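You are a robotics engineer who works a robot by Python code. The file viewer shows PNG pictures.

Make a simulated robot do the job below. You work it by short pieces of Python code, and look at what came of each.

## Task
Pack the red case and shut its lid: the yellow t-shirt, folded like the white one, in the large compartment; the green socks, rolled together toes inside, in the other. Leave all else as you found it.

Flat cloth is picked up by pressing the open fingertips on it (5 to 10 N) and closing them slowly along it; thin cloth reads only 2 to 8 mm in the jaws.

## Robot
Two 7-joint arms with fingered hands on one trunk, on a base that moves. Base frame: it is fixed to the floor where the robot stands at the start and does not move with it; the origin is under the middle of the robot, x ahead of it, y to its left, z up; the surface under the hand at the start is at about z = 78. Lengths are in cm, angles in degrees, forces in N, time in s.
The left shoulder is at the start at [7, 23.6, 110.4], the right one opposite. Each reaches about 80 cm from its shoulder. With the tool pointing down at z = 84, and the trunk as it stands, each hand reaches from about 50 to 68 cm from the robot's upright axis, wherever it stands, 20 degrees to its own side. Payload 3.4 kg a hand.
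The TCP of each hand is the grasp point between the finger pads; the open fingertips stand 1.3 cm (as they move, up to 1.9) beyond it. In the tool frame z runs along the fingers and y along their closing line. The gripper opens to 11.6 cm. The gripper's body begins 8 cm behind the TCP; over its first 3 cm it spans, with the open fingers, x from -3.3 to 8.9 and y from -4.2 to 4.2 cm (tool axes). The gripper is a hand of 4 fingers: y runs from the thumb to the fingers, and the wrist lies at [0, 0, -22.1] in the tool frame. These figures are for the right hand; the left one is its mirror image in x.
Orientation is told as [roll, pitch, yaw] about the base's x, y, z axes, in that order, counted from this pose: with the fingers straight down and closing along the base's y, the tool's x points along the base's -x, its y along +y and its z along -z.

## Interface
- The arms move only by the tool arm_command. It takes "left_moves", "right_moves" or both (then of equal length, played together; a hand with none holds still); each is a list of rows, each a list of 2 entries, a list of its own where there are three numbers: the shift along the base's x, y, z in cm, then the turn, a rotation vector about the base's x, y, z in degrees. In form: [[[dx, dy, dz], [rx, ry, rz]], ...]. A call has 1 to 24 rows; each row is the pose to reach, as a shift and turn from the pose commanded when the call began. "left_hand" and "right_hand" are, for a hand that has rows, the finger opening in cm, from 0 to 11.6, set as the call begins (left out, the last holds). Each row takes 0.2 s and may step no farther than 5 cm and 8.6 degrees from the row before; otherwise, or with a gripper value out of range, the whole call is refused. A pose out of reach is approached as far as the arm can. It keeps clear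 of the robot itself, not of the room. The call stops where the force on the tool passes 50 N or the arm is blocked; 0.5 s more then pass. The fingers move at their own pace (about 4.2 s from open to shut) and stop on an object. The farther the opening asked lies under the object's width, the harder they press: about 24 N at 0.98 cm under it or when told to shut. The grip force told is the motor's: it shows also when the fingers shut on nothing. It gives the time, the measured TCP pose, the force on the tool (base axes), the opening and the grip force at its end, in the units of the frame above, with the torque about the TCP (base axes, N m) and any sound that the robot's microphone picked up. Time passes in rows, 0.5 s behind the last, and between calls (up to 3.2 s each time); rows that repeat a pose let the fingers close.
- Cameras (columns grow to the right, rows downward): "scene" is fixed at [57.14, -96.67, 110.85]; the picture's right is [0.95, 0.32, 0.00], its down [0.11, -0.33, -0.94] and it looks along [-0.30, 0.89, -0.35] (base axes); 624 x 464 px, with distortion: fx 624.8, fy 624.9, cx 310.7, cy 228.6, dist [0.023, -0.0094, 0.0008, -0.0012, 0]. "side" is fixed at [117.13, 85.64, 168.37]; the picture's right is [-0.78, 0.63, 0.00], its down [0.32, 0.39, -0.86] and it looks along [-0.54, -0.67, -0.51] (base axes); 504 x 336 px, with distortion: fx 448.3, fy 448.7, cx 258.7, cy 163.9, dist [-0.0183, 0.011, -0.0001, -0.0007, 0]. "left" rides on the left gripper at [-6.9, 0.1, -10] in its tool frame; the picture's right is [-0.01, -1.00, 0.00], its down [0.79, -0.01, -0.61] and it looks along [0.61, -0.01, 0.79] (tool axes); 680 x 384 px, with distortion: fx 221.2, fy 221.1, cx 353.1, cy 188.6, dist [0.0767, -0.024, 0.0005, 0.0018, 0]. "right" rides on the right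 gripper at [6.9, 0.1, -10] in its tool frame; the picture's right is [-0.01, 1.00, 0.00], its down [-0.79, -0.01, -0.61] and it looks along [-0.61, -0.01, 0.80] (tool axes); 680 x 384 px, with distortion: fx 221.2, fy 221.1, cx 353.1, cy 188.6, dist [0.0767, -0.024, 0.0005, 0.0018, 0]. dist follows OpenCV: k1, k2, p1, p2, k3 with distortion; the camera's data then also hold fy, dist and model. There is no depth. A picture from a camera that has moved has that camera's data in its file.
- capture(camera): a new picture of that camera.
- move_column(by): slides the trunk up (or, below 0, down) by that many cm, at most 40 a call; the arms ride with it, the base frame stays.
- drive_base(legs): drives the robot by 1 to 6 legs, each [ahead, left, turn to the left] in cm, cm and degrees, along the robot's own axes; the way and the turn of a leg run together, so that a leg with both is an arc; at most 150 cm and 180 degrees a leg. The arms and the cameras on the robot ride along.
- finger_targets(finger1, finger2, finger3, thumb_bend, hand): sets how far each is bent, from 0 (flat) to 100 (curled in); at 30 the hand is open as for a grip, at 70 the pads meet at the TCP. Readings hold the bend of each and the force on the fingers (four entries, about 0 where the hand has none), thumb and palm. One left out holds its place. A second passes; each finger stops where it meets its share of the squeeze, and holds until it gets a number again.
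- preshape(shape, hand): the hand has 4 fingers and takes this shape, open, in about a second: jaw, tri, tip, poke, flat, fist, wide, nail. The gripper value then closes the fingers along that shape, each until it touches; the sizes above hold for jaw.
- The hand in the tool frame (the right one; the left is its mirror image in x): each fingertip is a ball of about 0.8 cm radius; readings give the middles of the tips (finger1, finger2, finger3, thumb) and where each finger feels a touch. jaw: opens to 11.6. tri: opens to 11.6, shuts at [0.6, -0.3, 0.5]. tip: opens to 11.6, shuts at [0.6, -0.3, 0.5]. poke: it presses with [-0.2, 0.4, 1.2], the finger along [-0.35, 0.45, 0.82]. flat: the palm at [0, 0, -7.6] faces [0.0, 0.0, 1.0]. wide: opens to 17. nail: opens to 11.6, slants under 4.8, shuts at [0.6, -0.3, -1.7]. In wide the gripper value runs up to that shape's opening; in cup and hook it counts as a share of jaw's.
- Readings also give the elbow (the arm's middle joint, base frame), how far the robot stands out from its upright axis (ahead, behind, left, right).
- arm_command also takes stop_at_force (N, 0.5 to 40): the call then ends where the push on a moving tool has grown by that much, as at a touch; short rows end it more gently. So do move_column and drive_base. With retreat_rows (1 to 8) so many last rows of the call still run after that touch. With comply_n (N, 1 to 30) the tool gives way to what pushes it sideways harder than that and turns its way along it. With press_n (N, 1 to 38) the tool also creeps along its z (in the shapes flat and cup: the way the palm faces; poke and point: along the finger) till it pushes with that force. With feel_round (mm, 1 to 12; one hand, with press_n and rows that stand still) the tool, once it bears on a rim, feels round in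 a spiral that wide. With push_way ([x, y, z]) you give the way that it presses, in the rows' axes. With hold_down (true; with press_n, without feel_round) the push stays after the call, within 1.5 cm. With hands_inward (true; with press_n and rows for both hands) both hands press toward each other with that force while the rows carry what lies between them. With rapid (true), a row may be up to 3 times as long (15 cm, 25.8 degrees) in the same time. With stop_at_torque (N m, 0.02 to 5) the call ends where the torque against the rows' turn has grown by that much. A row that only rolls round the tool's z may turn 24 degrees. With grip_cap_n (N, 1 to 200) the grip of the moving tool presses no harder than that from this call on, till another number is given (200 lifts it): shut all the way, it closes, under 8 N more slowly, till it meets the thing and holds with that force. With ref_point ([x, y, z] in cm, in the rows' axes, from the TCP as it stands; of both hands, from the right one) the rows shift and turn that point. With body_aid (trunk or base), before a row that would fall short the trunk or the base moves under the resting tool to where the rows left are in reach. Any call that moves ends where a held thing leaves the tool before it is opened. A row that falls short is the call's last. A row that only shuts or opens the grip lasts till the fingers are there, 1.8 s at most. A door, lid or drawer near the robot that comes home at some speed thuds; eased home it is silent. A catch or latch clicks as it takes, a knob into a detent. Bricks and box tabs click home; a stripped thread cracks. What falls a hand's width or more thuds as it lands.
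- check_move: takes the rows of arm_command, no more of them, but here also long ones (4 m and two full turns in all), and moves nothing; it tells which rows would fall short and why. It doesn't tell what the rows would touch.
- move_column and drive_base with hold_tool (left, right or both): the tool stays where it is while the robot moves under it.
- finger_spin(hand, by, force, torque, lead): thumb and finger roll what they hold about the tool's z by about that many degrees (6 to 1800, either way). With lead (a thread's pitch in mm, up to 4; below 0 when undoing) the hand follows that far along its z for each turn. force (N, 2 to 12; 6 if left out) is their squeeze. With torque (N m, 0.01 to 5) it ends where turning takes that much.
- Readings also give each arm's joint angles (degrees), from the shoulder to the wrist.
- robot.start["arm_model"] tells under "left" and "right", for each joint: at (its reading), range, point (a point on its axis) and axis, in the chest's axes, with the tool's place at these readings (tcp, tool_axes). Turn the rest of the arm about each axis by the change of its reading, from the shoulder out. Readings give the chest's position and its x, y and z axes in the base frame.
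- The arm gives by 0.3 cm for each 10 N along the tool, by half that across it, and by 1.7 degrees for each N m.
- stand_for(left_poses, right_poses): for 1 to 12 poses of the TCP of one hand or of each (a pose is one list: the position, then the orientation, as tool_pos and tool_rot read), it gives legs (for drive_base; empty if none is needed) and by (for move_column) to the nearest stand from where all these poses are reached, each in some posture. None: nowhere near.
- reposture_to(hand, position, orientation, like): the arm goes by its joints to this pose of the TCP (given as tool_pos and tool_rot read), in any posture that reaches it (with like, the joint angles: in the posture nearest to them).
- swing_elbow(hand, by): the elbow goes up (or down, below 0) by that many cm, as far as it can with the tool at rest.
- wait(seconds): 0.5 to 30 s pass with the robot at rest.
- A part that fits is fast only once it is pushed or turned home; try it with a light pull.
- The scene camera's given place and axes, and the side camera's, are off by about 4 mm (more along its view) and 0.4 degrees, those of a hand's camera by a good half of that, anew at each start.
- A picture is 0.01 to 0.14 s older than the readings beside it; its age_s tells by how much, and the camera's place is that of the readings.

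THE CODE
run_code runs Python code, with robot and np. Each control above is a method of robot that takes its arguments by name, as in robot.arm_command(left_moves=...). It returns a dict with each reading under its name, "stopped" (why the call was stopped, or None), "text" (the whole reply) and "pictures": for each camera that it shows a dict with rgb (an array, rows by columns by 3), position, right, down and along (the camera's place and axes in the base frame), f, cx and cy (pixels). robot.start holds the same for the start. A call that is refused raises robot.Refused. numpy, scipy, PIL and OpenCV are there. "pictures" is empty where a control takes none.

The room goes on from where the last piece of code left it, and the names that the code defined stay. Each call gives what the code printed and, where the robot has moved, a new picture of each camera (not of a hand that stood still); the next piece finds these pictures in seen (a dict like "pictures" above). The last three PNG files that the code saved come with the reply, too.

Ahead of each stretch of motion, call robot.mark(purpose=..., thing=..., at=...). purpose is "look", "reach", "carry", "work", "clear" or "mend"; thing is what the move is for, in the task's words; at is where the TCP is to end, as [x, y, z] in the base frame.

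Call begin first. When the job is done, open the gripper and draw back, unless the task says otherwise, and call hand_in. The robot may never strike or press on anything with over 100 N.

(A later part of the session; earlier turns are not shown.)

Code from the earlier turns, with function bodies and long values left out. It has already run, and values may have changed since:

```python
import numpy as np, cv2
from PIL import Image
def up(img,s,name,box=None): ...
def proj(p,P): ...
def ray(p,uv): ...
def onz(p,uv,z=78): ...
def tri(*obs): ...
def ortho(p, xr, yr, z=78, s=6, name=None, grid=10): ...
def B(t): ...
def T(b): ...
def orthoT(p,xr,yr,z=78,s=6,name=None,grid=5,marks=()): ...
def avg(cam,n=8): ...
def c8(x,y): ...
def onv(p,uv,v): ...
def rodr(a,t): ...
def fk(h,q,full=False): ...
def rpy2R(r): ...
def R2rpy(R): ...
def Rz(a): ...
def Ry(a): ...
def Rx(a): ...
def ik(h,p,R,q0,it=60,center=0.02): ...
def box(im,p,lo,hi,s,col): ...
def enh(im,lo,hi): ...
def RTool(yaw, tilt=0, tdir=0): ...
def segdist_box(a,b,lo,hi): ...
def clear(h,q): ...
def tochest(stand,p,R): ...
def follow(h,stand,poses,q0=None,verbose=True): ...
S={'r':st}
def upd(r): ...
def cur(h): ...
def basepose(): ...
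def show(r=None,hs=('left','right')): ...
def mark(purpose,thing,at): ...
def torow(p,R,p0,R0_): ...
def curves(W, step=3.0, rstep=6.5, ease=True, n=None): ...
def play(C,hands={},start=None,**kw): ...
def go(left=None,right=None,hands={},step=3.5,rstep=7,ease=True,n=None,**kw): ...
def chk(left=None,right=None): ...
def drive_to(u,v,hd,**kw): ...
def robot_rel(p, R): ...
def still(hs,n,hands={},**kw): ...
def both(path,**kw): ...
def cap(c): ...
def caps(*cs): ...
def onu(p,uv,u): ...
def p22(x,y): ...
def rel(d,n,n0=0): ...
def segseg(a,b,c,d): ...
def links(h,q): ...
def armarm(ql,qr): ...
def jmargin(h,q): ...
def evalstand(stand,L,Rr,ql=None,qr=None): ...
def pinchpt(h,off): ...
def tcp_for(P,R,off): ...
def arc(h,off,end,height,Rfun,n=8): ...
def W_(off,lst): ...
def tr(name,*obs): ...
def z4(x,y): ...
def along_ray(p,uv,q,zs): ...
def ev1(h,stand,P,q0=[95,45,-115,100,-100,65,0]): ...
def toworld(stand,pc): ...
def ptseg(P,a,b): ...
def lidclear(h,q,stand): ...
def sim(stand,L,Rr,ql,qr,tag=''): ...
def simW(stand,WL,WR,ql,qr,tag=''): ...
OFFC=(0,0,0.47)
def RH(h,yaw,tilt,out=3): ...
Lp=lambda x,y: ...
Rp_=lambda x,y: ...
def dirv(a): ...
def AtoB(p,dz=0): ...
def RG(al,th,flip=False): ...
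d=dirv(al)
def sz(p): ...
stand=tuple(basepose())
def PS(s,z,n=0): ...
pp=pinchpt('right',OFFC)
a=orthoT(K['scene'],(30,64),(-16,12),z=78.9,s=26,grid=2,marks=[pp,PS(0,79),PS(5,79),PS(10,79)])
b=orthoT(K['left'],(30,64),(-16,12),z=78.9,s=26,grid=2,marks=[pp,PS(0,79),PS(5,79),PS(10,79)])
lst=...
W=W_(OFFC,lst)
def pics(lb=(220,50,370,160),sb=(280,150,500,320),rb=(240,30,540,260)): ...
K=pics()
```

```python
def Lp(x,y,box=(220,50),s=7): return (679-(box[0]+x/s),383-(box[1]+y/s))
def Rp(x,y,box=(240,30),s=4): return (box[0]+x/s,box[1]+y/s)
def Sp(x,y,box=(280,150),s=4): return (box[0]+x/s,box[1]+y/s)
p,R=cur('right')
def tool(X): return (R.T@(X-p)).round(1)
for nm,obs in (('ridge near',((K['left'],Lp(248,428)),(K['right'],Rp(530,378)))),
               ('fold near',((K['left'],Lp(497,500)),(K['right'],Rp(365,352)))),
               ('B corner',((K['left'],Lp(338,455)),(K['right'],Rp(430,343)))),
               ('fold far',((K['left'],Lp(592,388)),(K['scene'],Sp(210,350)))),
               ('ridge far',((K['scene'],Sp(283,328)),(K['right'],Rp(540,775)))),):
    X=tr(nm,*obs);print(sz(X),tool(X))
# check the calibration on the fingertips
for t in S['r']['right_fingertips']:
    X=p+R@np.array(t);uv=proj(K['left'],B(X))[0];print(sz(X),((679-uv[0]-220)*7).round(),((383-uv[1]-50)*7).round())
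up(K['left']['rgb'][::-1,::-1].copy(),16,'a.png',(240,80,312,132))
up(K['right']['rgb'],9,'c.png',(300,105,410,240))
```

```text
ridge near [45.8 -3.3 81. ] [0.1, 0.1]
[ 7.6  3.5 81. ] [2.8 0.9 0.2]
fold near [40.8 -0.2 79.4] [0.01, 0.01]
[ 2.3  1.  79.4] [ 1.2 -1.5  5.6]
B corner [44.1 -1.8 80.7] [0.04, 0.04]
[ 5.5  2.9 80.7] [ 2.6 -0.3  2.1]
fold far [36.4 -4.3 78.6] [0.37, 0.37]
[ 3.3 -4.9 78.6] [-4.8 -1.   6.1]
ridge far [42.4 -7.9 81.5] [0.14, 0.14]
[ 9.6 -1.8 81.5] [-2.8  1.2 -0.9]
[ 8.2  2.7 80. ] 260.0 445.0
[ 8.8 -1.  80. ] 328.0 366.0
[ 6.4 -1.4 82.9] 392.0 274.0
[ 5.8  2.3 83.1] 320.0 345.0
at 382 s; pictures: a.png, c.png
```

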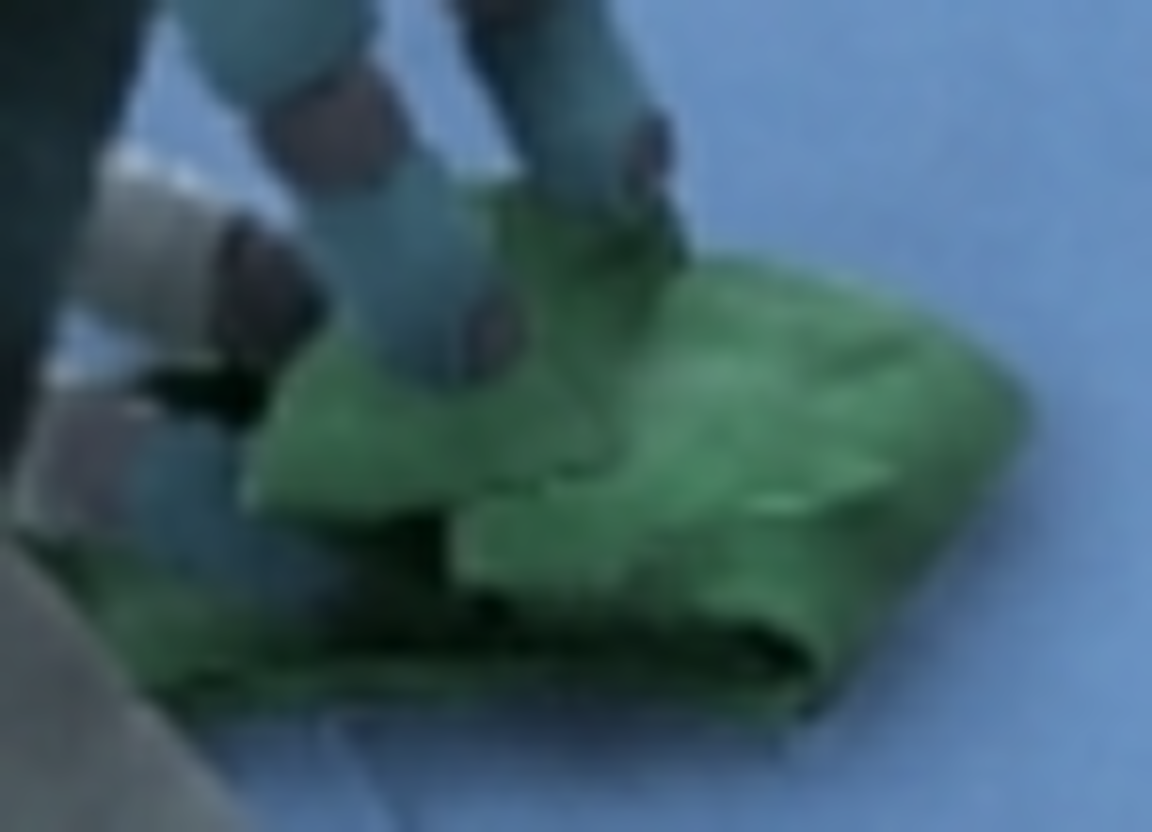

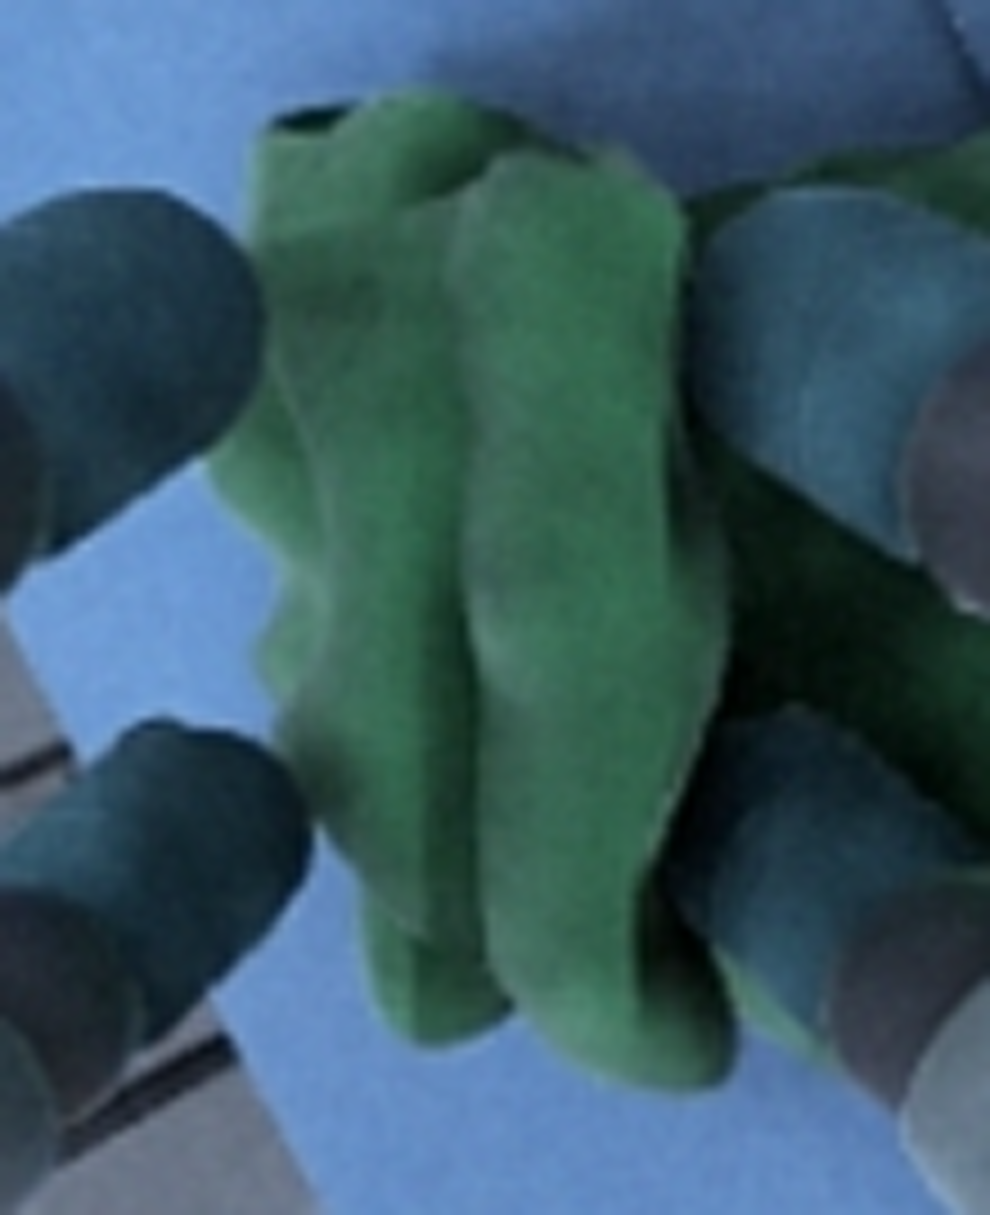

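```python
qr=np.array(S['r']['right_joint angles'],float)
def PT(u,v,z): return np.array([u,v,z],float)
plan=[(PT(42,-3.5,90),RG(-50,48,True)),(PT(44,-4,99),RG(-57,42,True)),(PT(45,-3,107.5),RG(-62,40,True)),
      (PT(45,-9,99),RG(-65,42,True)),(PT(46,-18,90),RG(-67,45,True)),(PT(46,-28,81),RG(-67,50,True)),
      (PT(45,-25,84),RG(-67,0,True)),(PT(43,-20,81.2),RG(-75,-50,True)),
      (PT(44,-22,80),RG(-85,45,True)),(PT(43,-10,82),RG(-110,-50,True)),(PT(43,-12,80),RG(-114,45,True)),(PT(47,0,82),RG(-114,-50,True))]
W=W_(OFFC,plan);follow('right',stand,W,qr)
p,R=cur('right');q=p-2.4*dirv(-47)
mark('reach','green socks',q)
r=upd(robot.arm_command(right_moves=rel(q-p,5)))
show(hs=('right',))
K=pics()
```

```text
right [42. -4. 90.] q [ 50  70 -76 112 -61  62 -88] err 0.0 clear 20.8 elbowz 115
right [44. -4. 99.] q [ 58  77 -67 122 -62  67 -69] err 0.0 clear 18.3 elbowz 118
right [ 45.  -3. 108.] q [ 72  76 -65 124 -58  74 -54] err 0.0 clear 18.6 elbowz 120
right [45. -9. 99.] q [ 52  90 -65 124 -56  63 -74] err 0.0 clear 18.6 elbowz 121
right [ 46. -18.  90.] q [  36   94  -69  109  -45   58 -105] err 0.0 clear 25.0 elbowz 122
right [ 46. -28.  81.] q [  -4   82  -39   79  -38   71 -131] err 0.0 clear 29.3 elbowz 116
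right [ 45. -25.  84.] q [ -18  104  -22  130 -107   50  -48] err 0.0 clear 20.0 elbowz 127
right [ 43. -20.  82.] q [  76   35 -129  113 -118  104    7] err 0.1 clear 13.3 elbowz 115
right [ 44. -22.  80.] q [  30   93  -85  103  -25   37 -125] err 0.0 clear 28.6 elbowz 121
right [ 43. -10.  82.] q [  78   18 -123   83  -82  101   17] err 0.0 clear 17.7 elbowz 115
right [ 43. -12.  80.] q [  3  88 -65 126 -41  -8 -90] err 0.0 clear 18.5 elbowz 119
right [47.  0. 82.] q [  69   -3 -111   43   92 -111 -169] err 2.7 clear 13.0 elbowz 111
t 383.1 stopped None base [  5.5  -0.9  19.6 122. ]
  right [41.89 -3.22 81.86] rpy [ -49.8   -0.  -137. ] F [ 0.5  1.6 -0.5] w 2.35 g 0.1 ff [0.1, 0.0, 0.0, 0.0, 0.0, 0.0] q [  64   60 -104   98  -49   52 -106] el [ 41. -37. 114.]
at 383 s; pictures: scene, right, side, a.png, b.png, c.png
```

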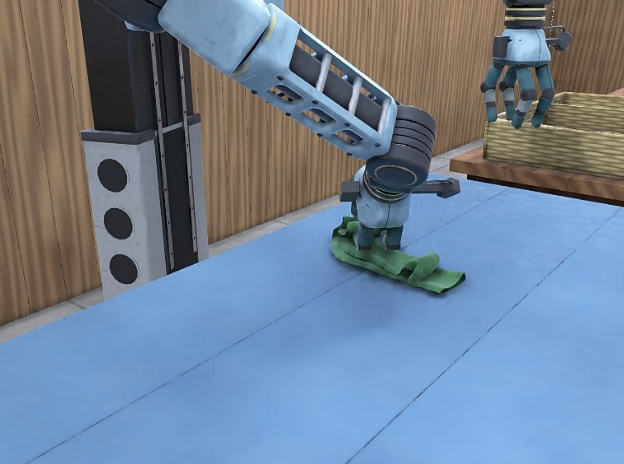

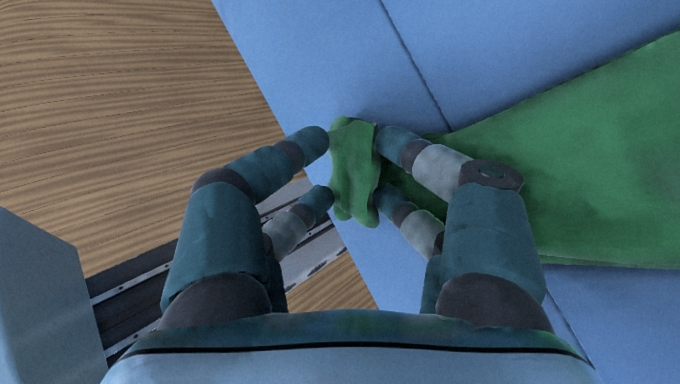

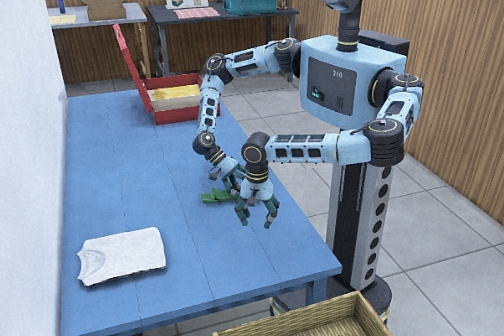

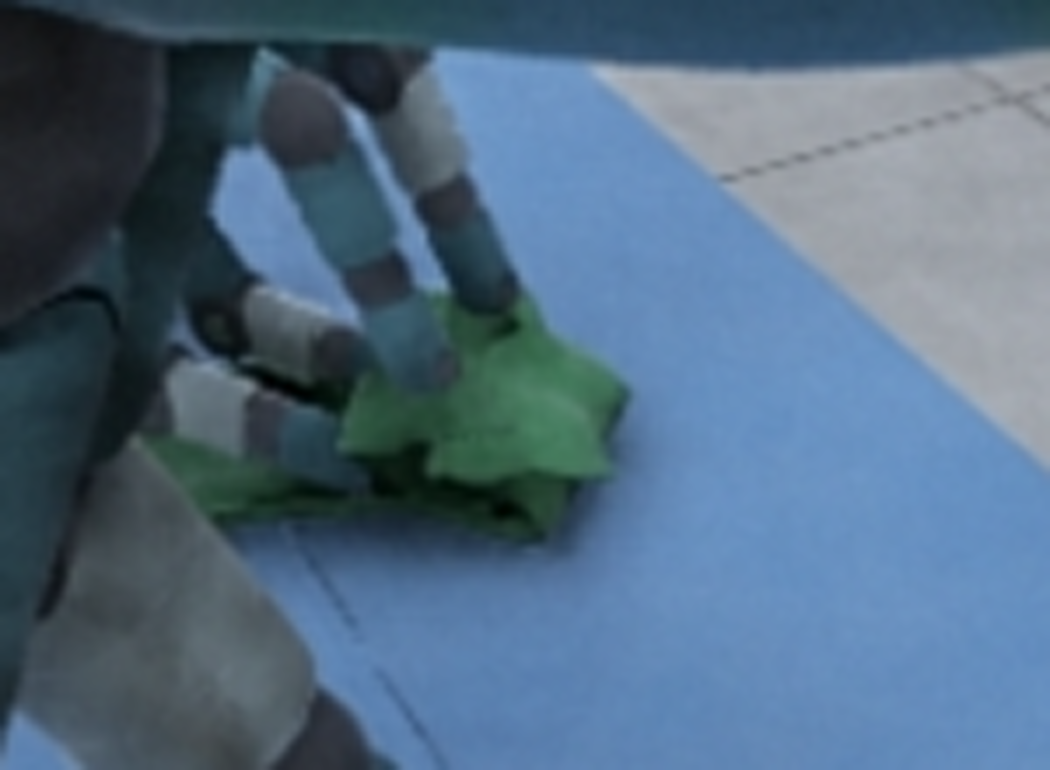

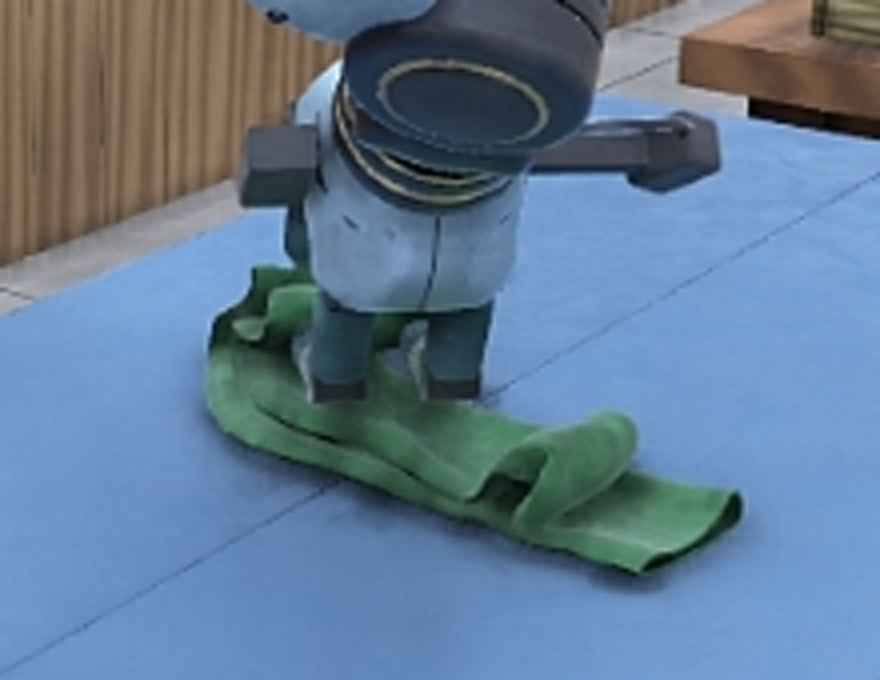

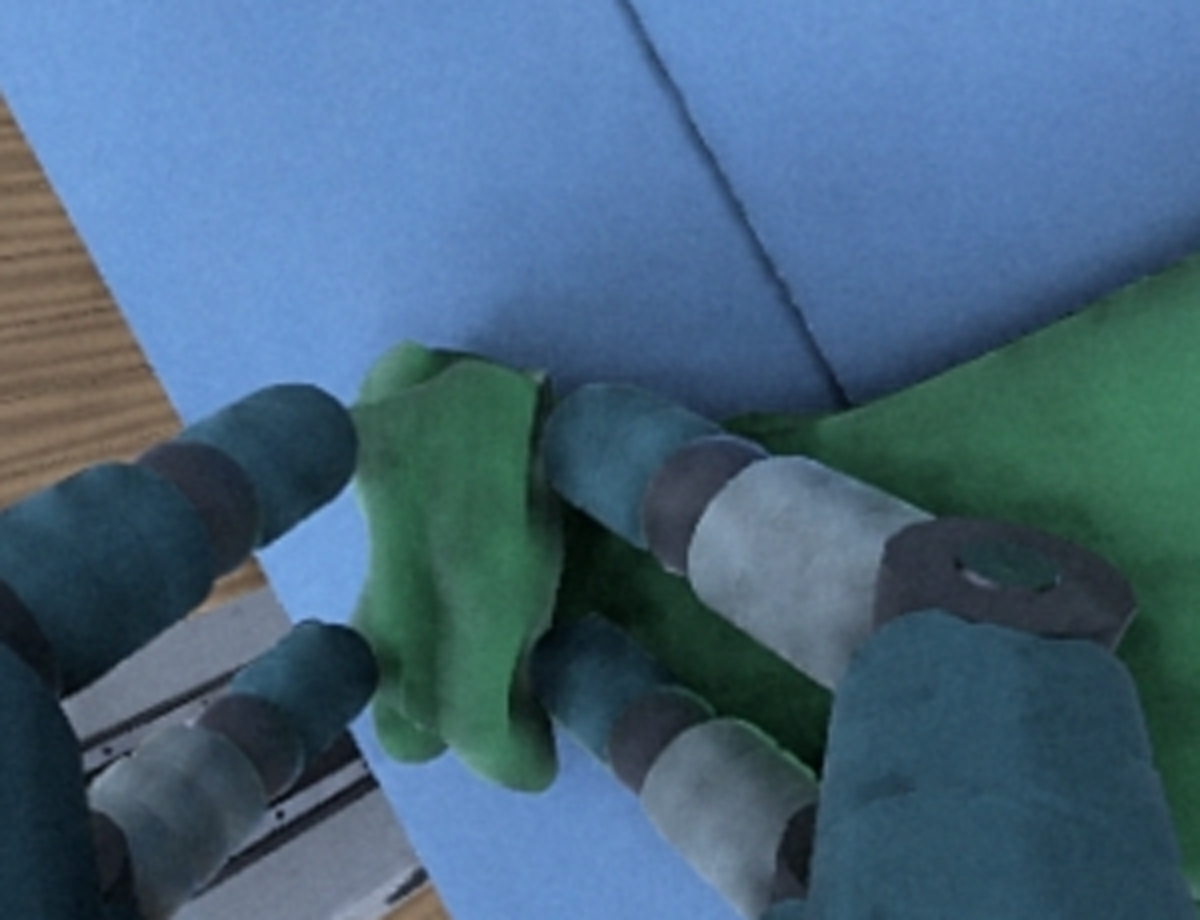

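```python
p,R=cur('right')
X=tr('ridge near',(K['left'],Lp(340,447)),(K['right'],Rp(545,372)));print(sz(X),tool(X))
X=tr('ridge far',(K['scene'],Sp(272,296)),(K['right'],Rp(535,785)));print(sz(X),tool(X))
X=tr('B near',(K['left'],Lp(428,470)),(K['right'],Rp(412,342)));print(sz(X),tool(X))
X=tr('B far',(K['scene'],Sp(253,270)),(K['right'],Rp(408,760)));print(sz(X),tool(X))
```

```text
ridge near [44.2 -1.7 80.9] [0.18, 0.18]
[ 5.3  3.1 80.9] [2.7 1.  0.3]
ridge far [40.8 -6.3 81.8] [0.19, 0.19]
[ 7.4 -2.3 81.8] [-2.9  1.  -1.1]
B near [42.5  0.  80.9] [0.01, 0.01]
[ 3.   2.6 80.9] [ 2.6 -0.5  2.1]
B far [39.1 -5.2 82.3] [0.08, 0.08]
[ 5.5 -3.1 82.3] [-3.4 -0.6  0.1]
at 383 s; pictures: none, as the robot has not moved
```

```python
mark('mend','green socks',tcp_for(PS(-2.8,80.7),RG(-57,0,True),OFFC))
r=still(['right'],4,{'right':0})
show(hs=('right',))
lst=[(PS(2.4,83.0,0.3),RG(-51,36,True)),(PS(-0.8,82.7,0),RG(-55,16,True)),(PS(-2.8,80.7,0),RG(-57,0,True))]
r=go(right=W_(OFFC,lst),step=1.1,rstep=6)
show(hs=('right',))
K=pics()
```

```text
t 385.5 stopped None base [  5.5  -0.9  19.6 122. ]
  right [41.88 -3.22 81.86] rpy [ -49.9    0.  -137. ] F [ 0.5  1.7 -0.2] w 0.0 g 23.6 ff [0.1, 0.0, 0.0, 0.1, 0.0, 0.0] q [  64   60 -104   98  -49   52 -106] el [ 41. -37. 114.]
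t 388.6 stopped None base [  5.5  -0.9  19.6 122.1]
  right [37.14  3.61 81.21] rpy [-2.000e-01  1.000e-01 -1.469e+02] F [-0.8  2.   1.9] w 0.0 g 24.0 ff [0.0, 0.1, 0.0, 0.1, 0.0, 0.1] q [  83   26 -120  117 -113   64   -6] el [ 47. -22. 117.]
at 389 s; pictures: scene, right, side, a.png, b.png, c.png
```

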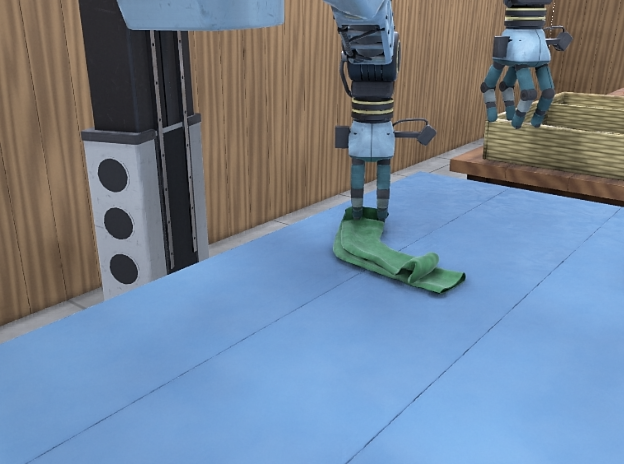

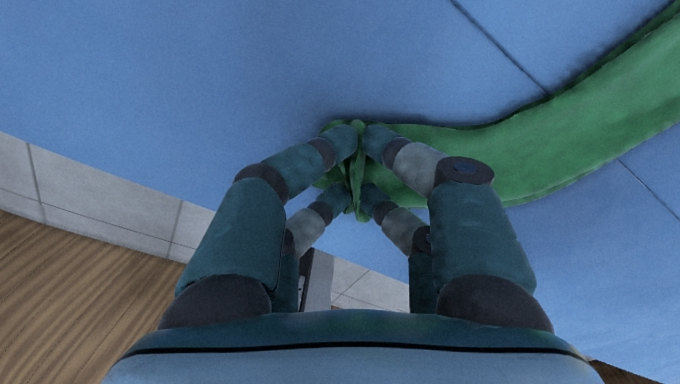

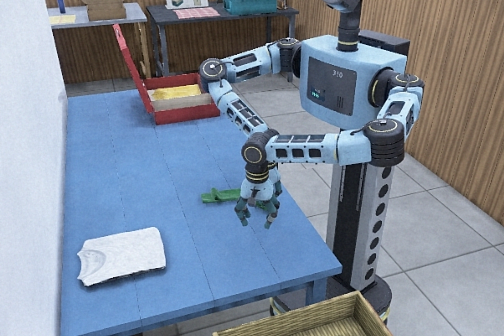

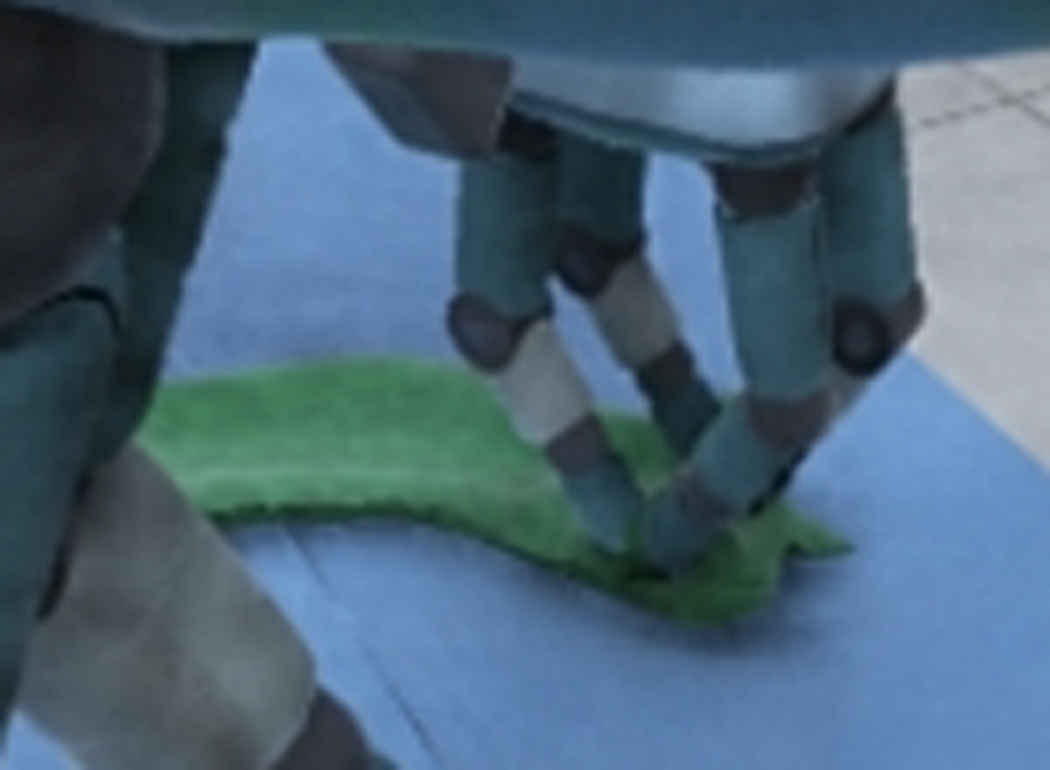

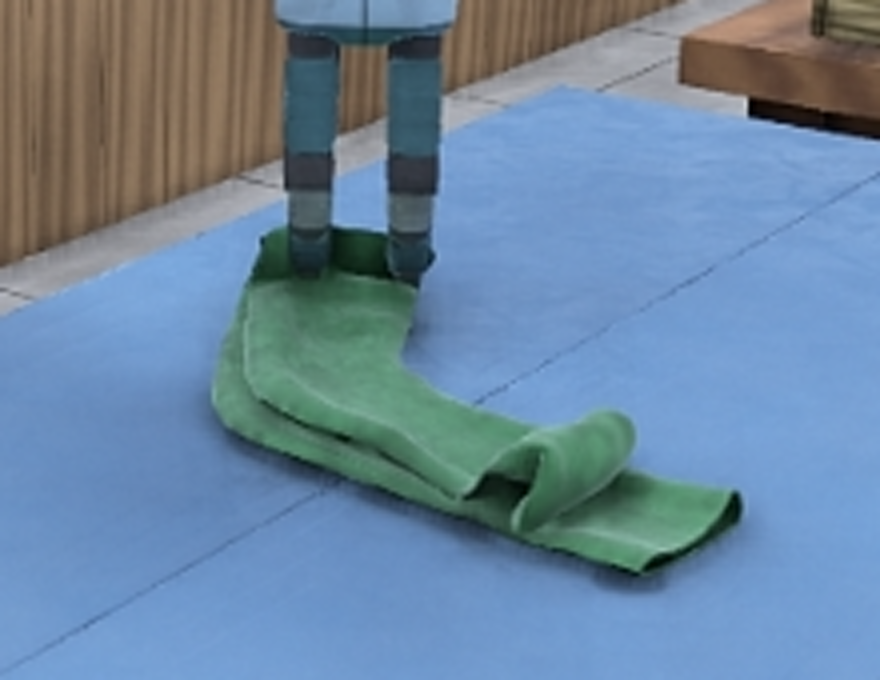

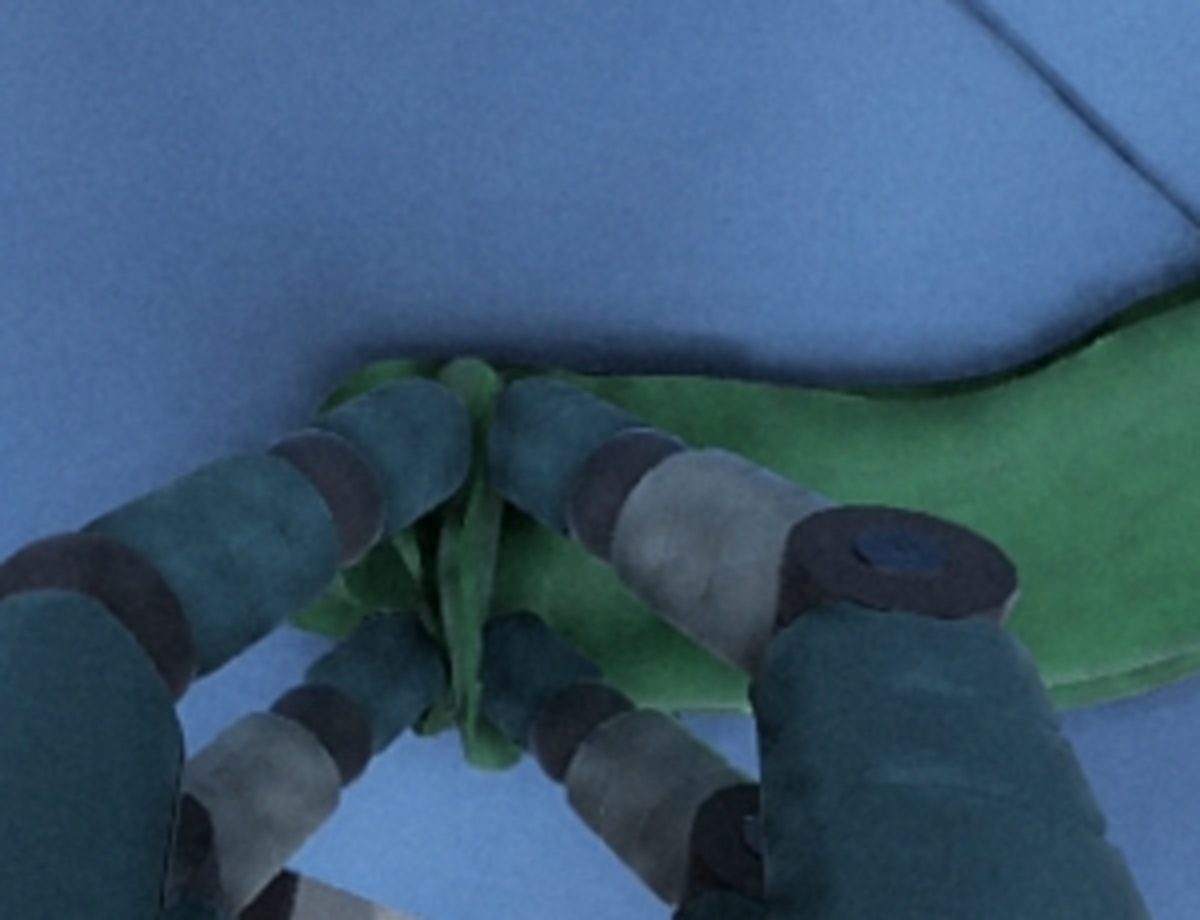

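```python
p,R=cur('right');q=p+0.5*d
mark('mend','green socks',[q[0],q[1],79.8])
r=upd(robot.arm_command(right_moves=rel(0.5*d+np.array([0,0,-0.3]),4,5),right_hand=4.5))
show(hs=('right',))
K=pics()
```

```text
t 391.9 stopped None base [  5.5  -0.9  19.6 122.1]
  right [37.41  3.1  80.86] rpy [  -0.2    0.  -146.9] F [-1.3  3.   1.8] w 4.54 g 0.1 ff [0.1, 0.0, 0.0, 0.1, 0.0, 0.0] q [  82   28 -120  117 -114   64   -6] el [ 47. -22. 117.]
at 392 s; pictures: scene, right, side, a.png, b.png, c.png
```

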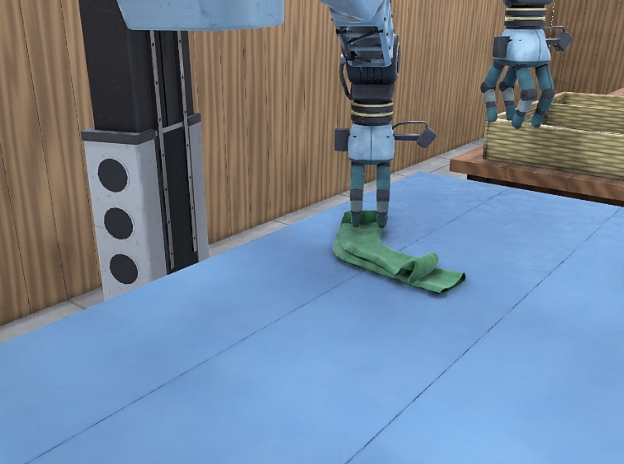

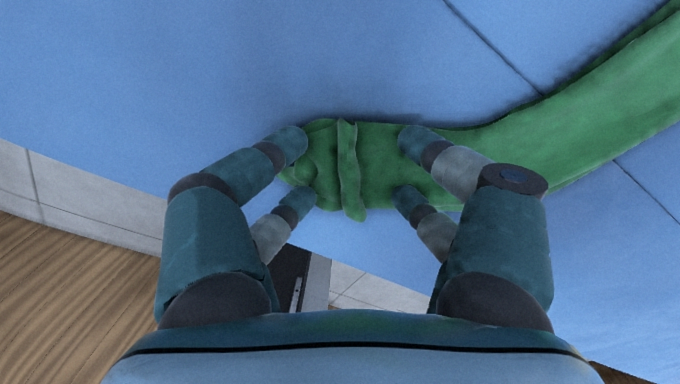

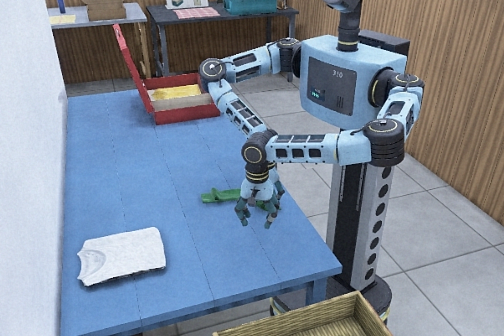

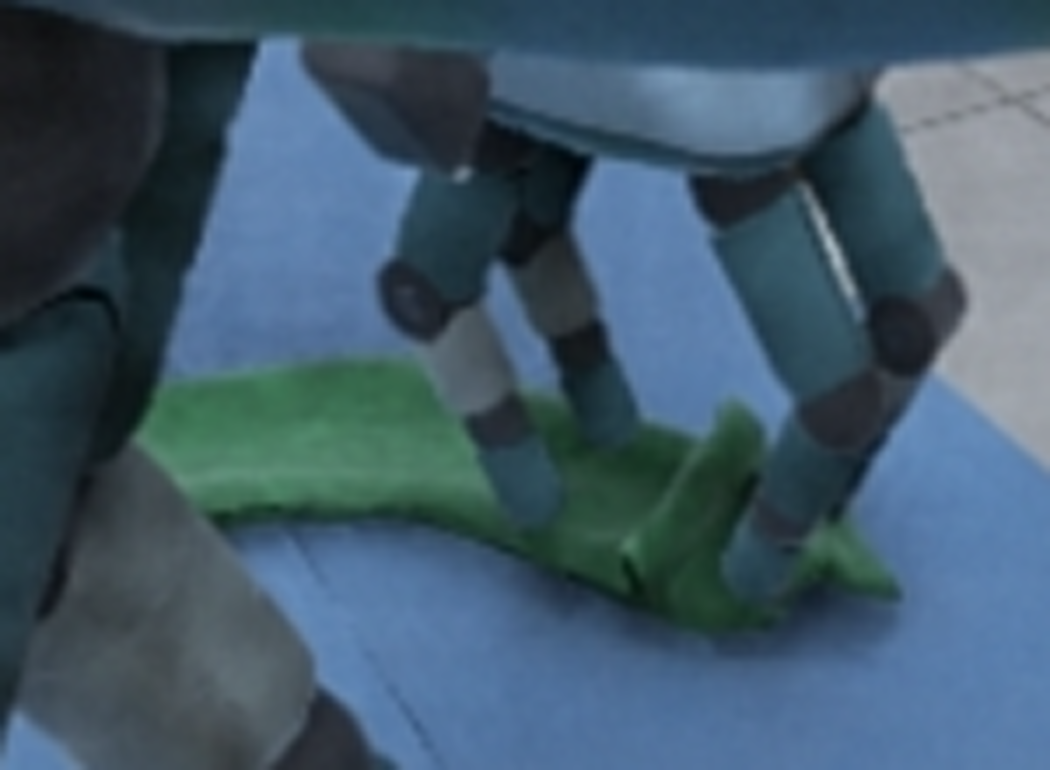

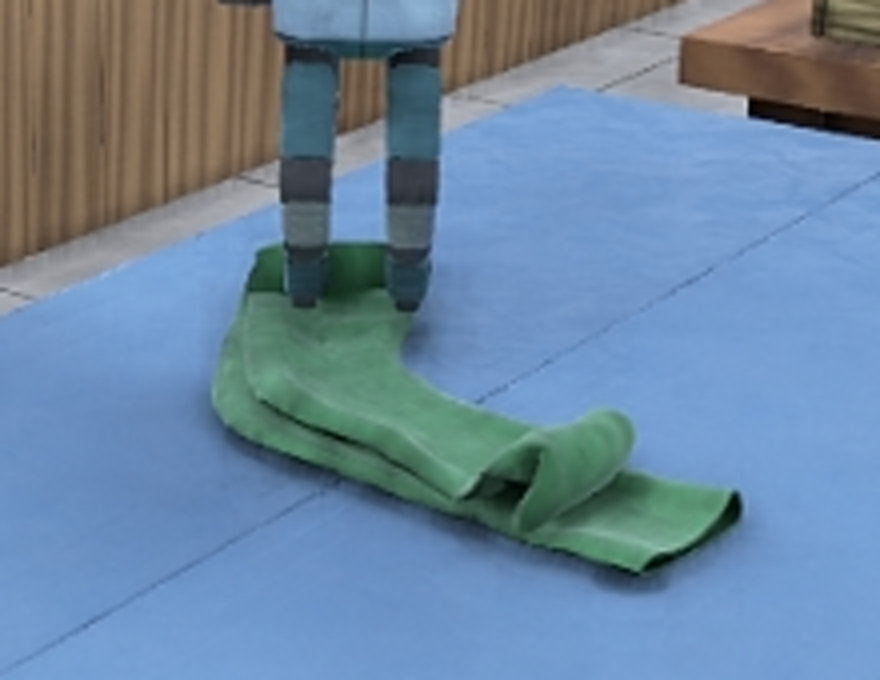

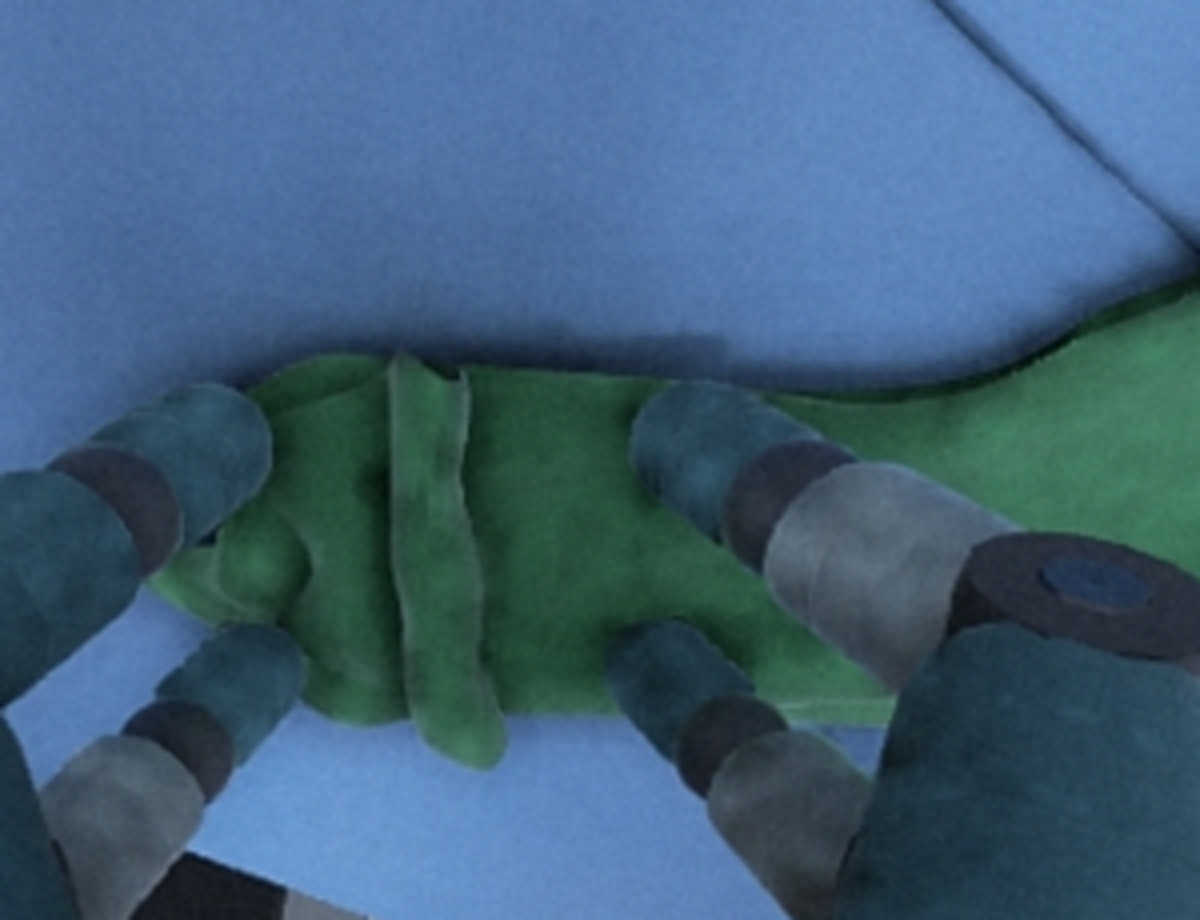

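```python
p,R=cur('right')
tips=[p+R@np.array(t) for t in S['r']['right_fingertips']]
a=orthoT(K['right'],(31,44),(-3.5,9.5),z=78.8,s=55,grid=1,marks=tips+[p])
b=orthoT(K['left'],(31,44),(-3.5,9.5),z=78.8,s=55,grid=1,marks=tips+[p])
Image.fromarray(np.hstack([a,b])).save('a.png')
for nm,uv in (('B tip',(150,580)),('B near',(240,395)),('B near2',(330,355)),('B far',(305,700)),('B far2',(360,722)),('B far3',(215,622)),('A tip?',(300,570)),('near edge',(650,380)),('far edge',(600,712))):
    X=T(onz(K['right'],np.array([Rp(*uv)]),78.8)[0]);print(nm,tool(X))
```

```text
B tip [-1.2 -4.9  2.1]
B near [ 1.9 -2.9  2.1]
B near2 [ 2.5 -1.6  2.1]
B far [-3.8 -2.7  2.1]
B far2 [-4.4 -1.7  2.1]
B far3 [-2.1 -4.   2.1]
A tip? [-1.  -2.4  2.1]
near edge [2.1 2.8 2.1]
far edge [-4.2  2.7  2.1]
at 392 s; pictures: a.png
```

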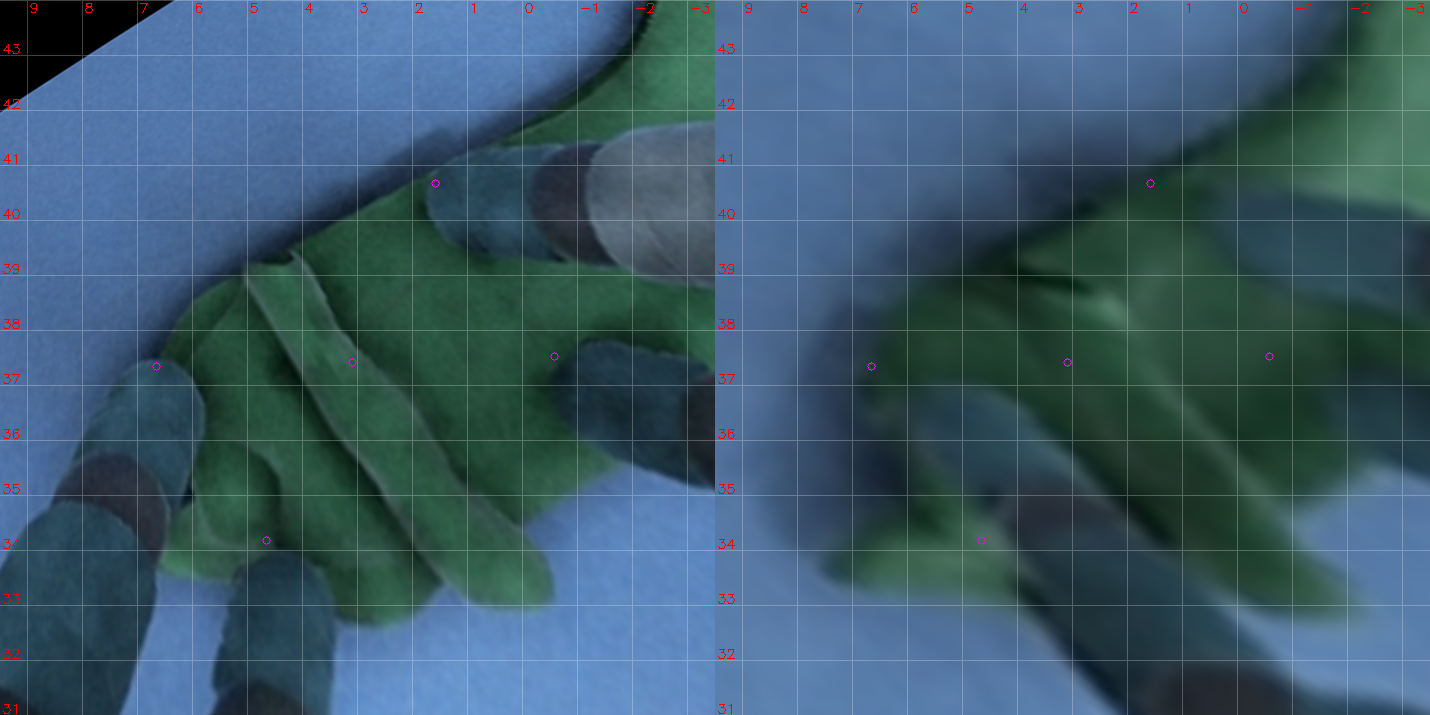

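```python
p,R=cur('right');nn=np.array([-d[1],d[0],0]);print(R[:,0].round(2),nn.round(2))
sh=-0.8*nn+0.4*d
rows=rel(sh+np.array([0,0,-0.1]),3)+[[B(sh+np.array([0,0,-z])).round(3).tolist(),[0,0,0]] for z in (0.45,0.8)]
r=upd(robot.arm_command(right_moves=rows))
r=still(['right'],6,press_n=7)
show(hs=('right',))
r=still(['right'],10,{'right':0},press_n=7)
show(hs=('right',));print(S['r']['right_fingertips'])
K=pics()
```

```text
[ 0.84  0.55 -0.  ] [0.84 0.54 0.  ]
t 395.1 stopped None base [  5.5  -0.9  19.6 122.1]
  right [36.92  2.31 79.71] rpy [-1.000e-01  1.000e-01 -1.469e+02] F [-1.2  2.7  5.1] w 4.49 g 0.0 ff [0.0, 0.1, 0.0, 0.0, 0.1, 0.1] q [  81   28 -122  118 -116   63   -5] el [ 47. -23. 117.]
t 399.7 stopped None base [  5.5  -0.9  19.6 122.1]
  right [36.98  2.34 79.78] rpy [-1.000e-01  1.000e-01 -1.469e+02] F [-1.3  2.6  7. ] w 0.0 g 24.0 ff [0.0, 0.0, 0.0, 0.1, 0.0, 0.0] q [  81   28 -121  118 -116   63   -5] el [ 47. -23. 117.]
[[1.89, 1.11, 0.48], [-1.87, 1.24, 0.46], [-1.94, -0.62, 0.49], [1.83, -0.7, 0.52]]
at 400 s; pictures: scene, right, side, a.png, b.png, c.png
```

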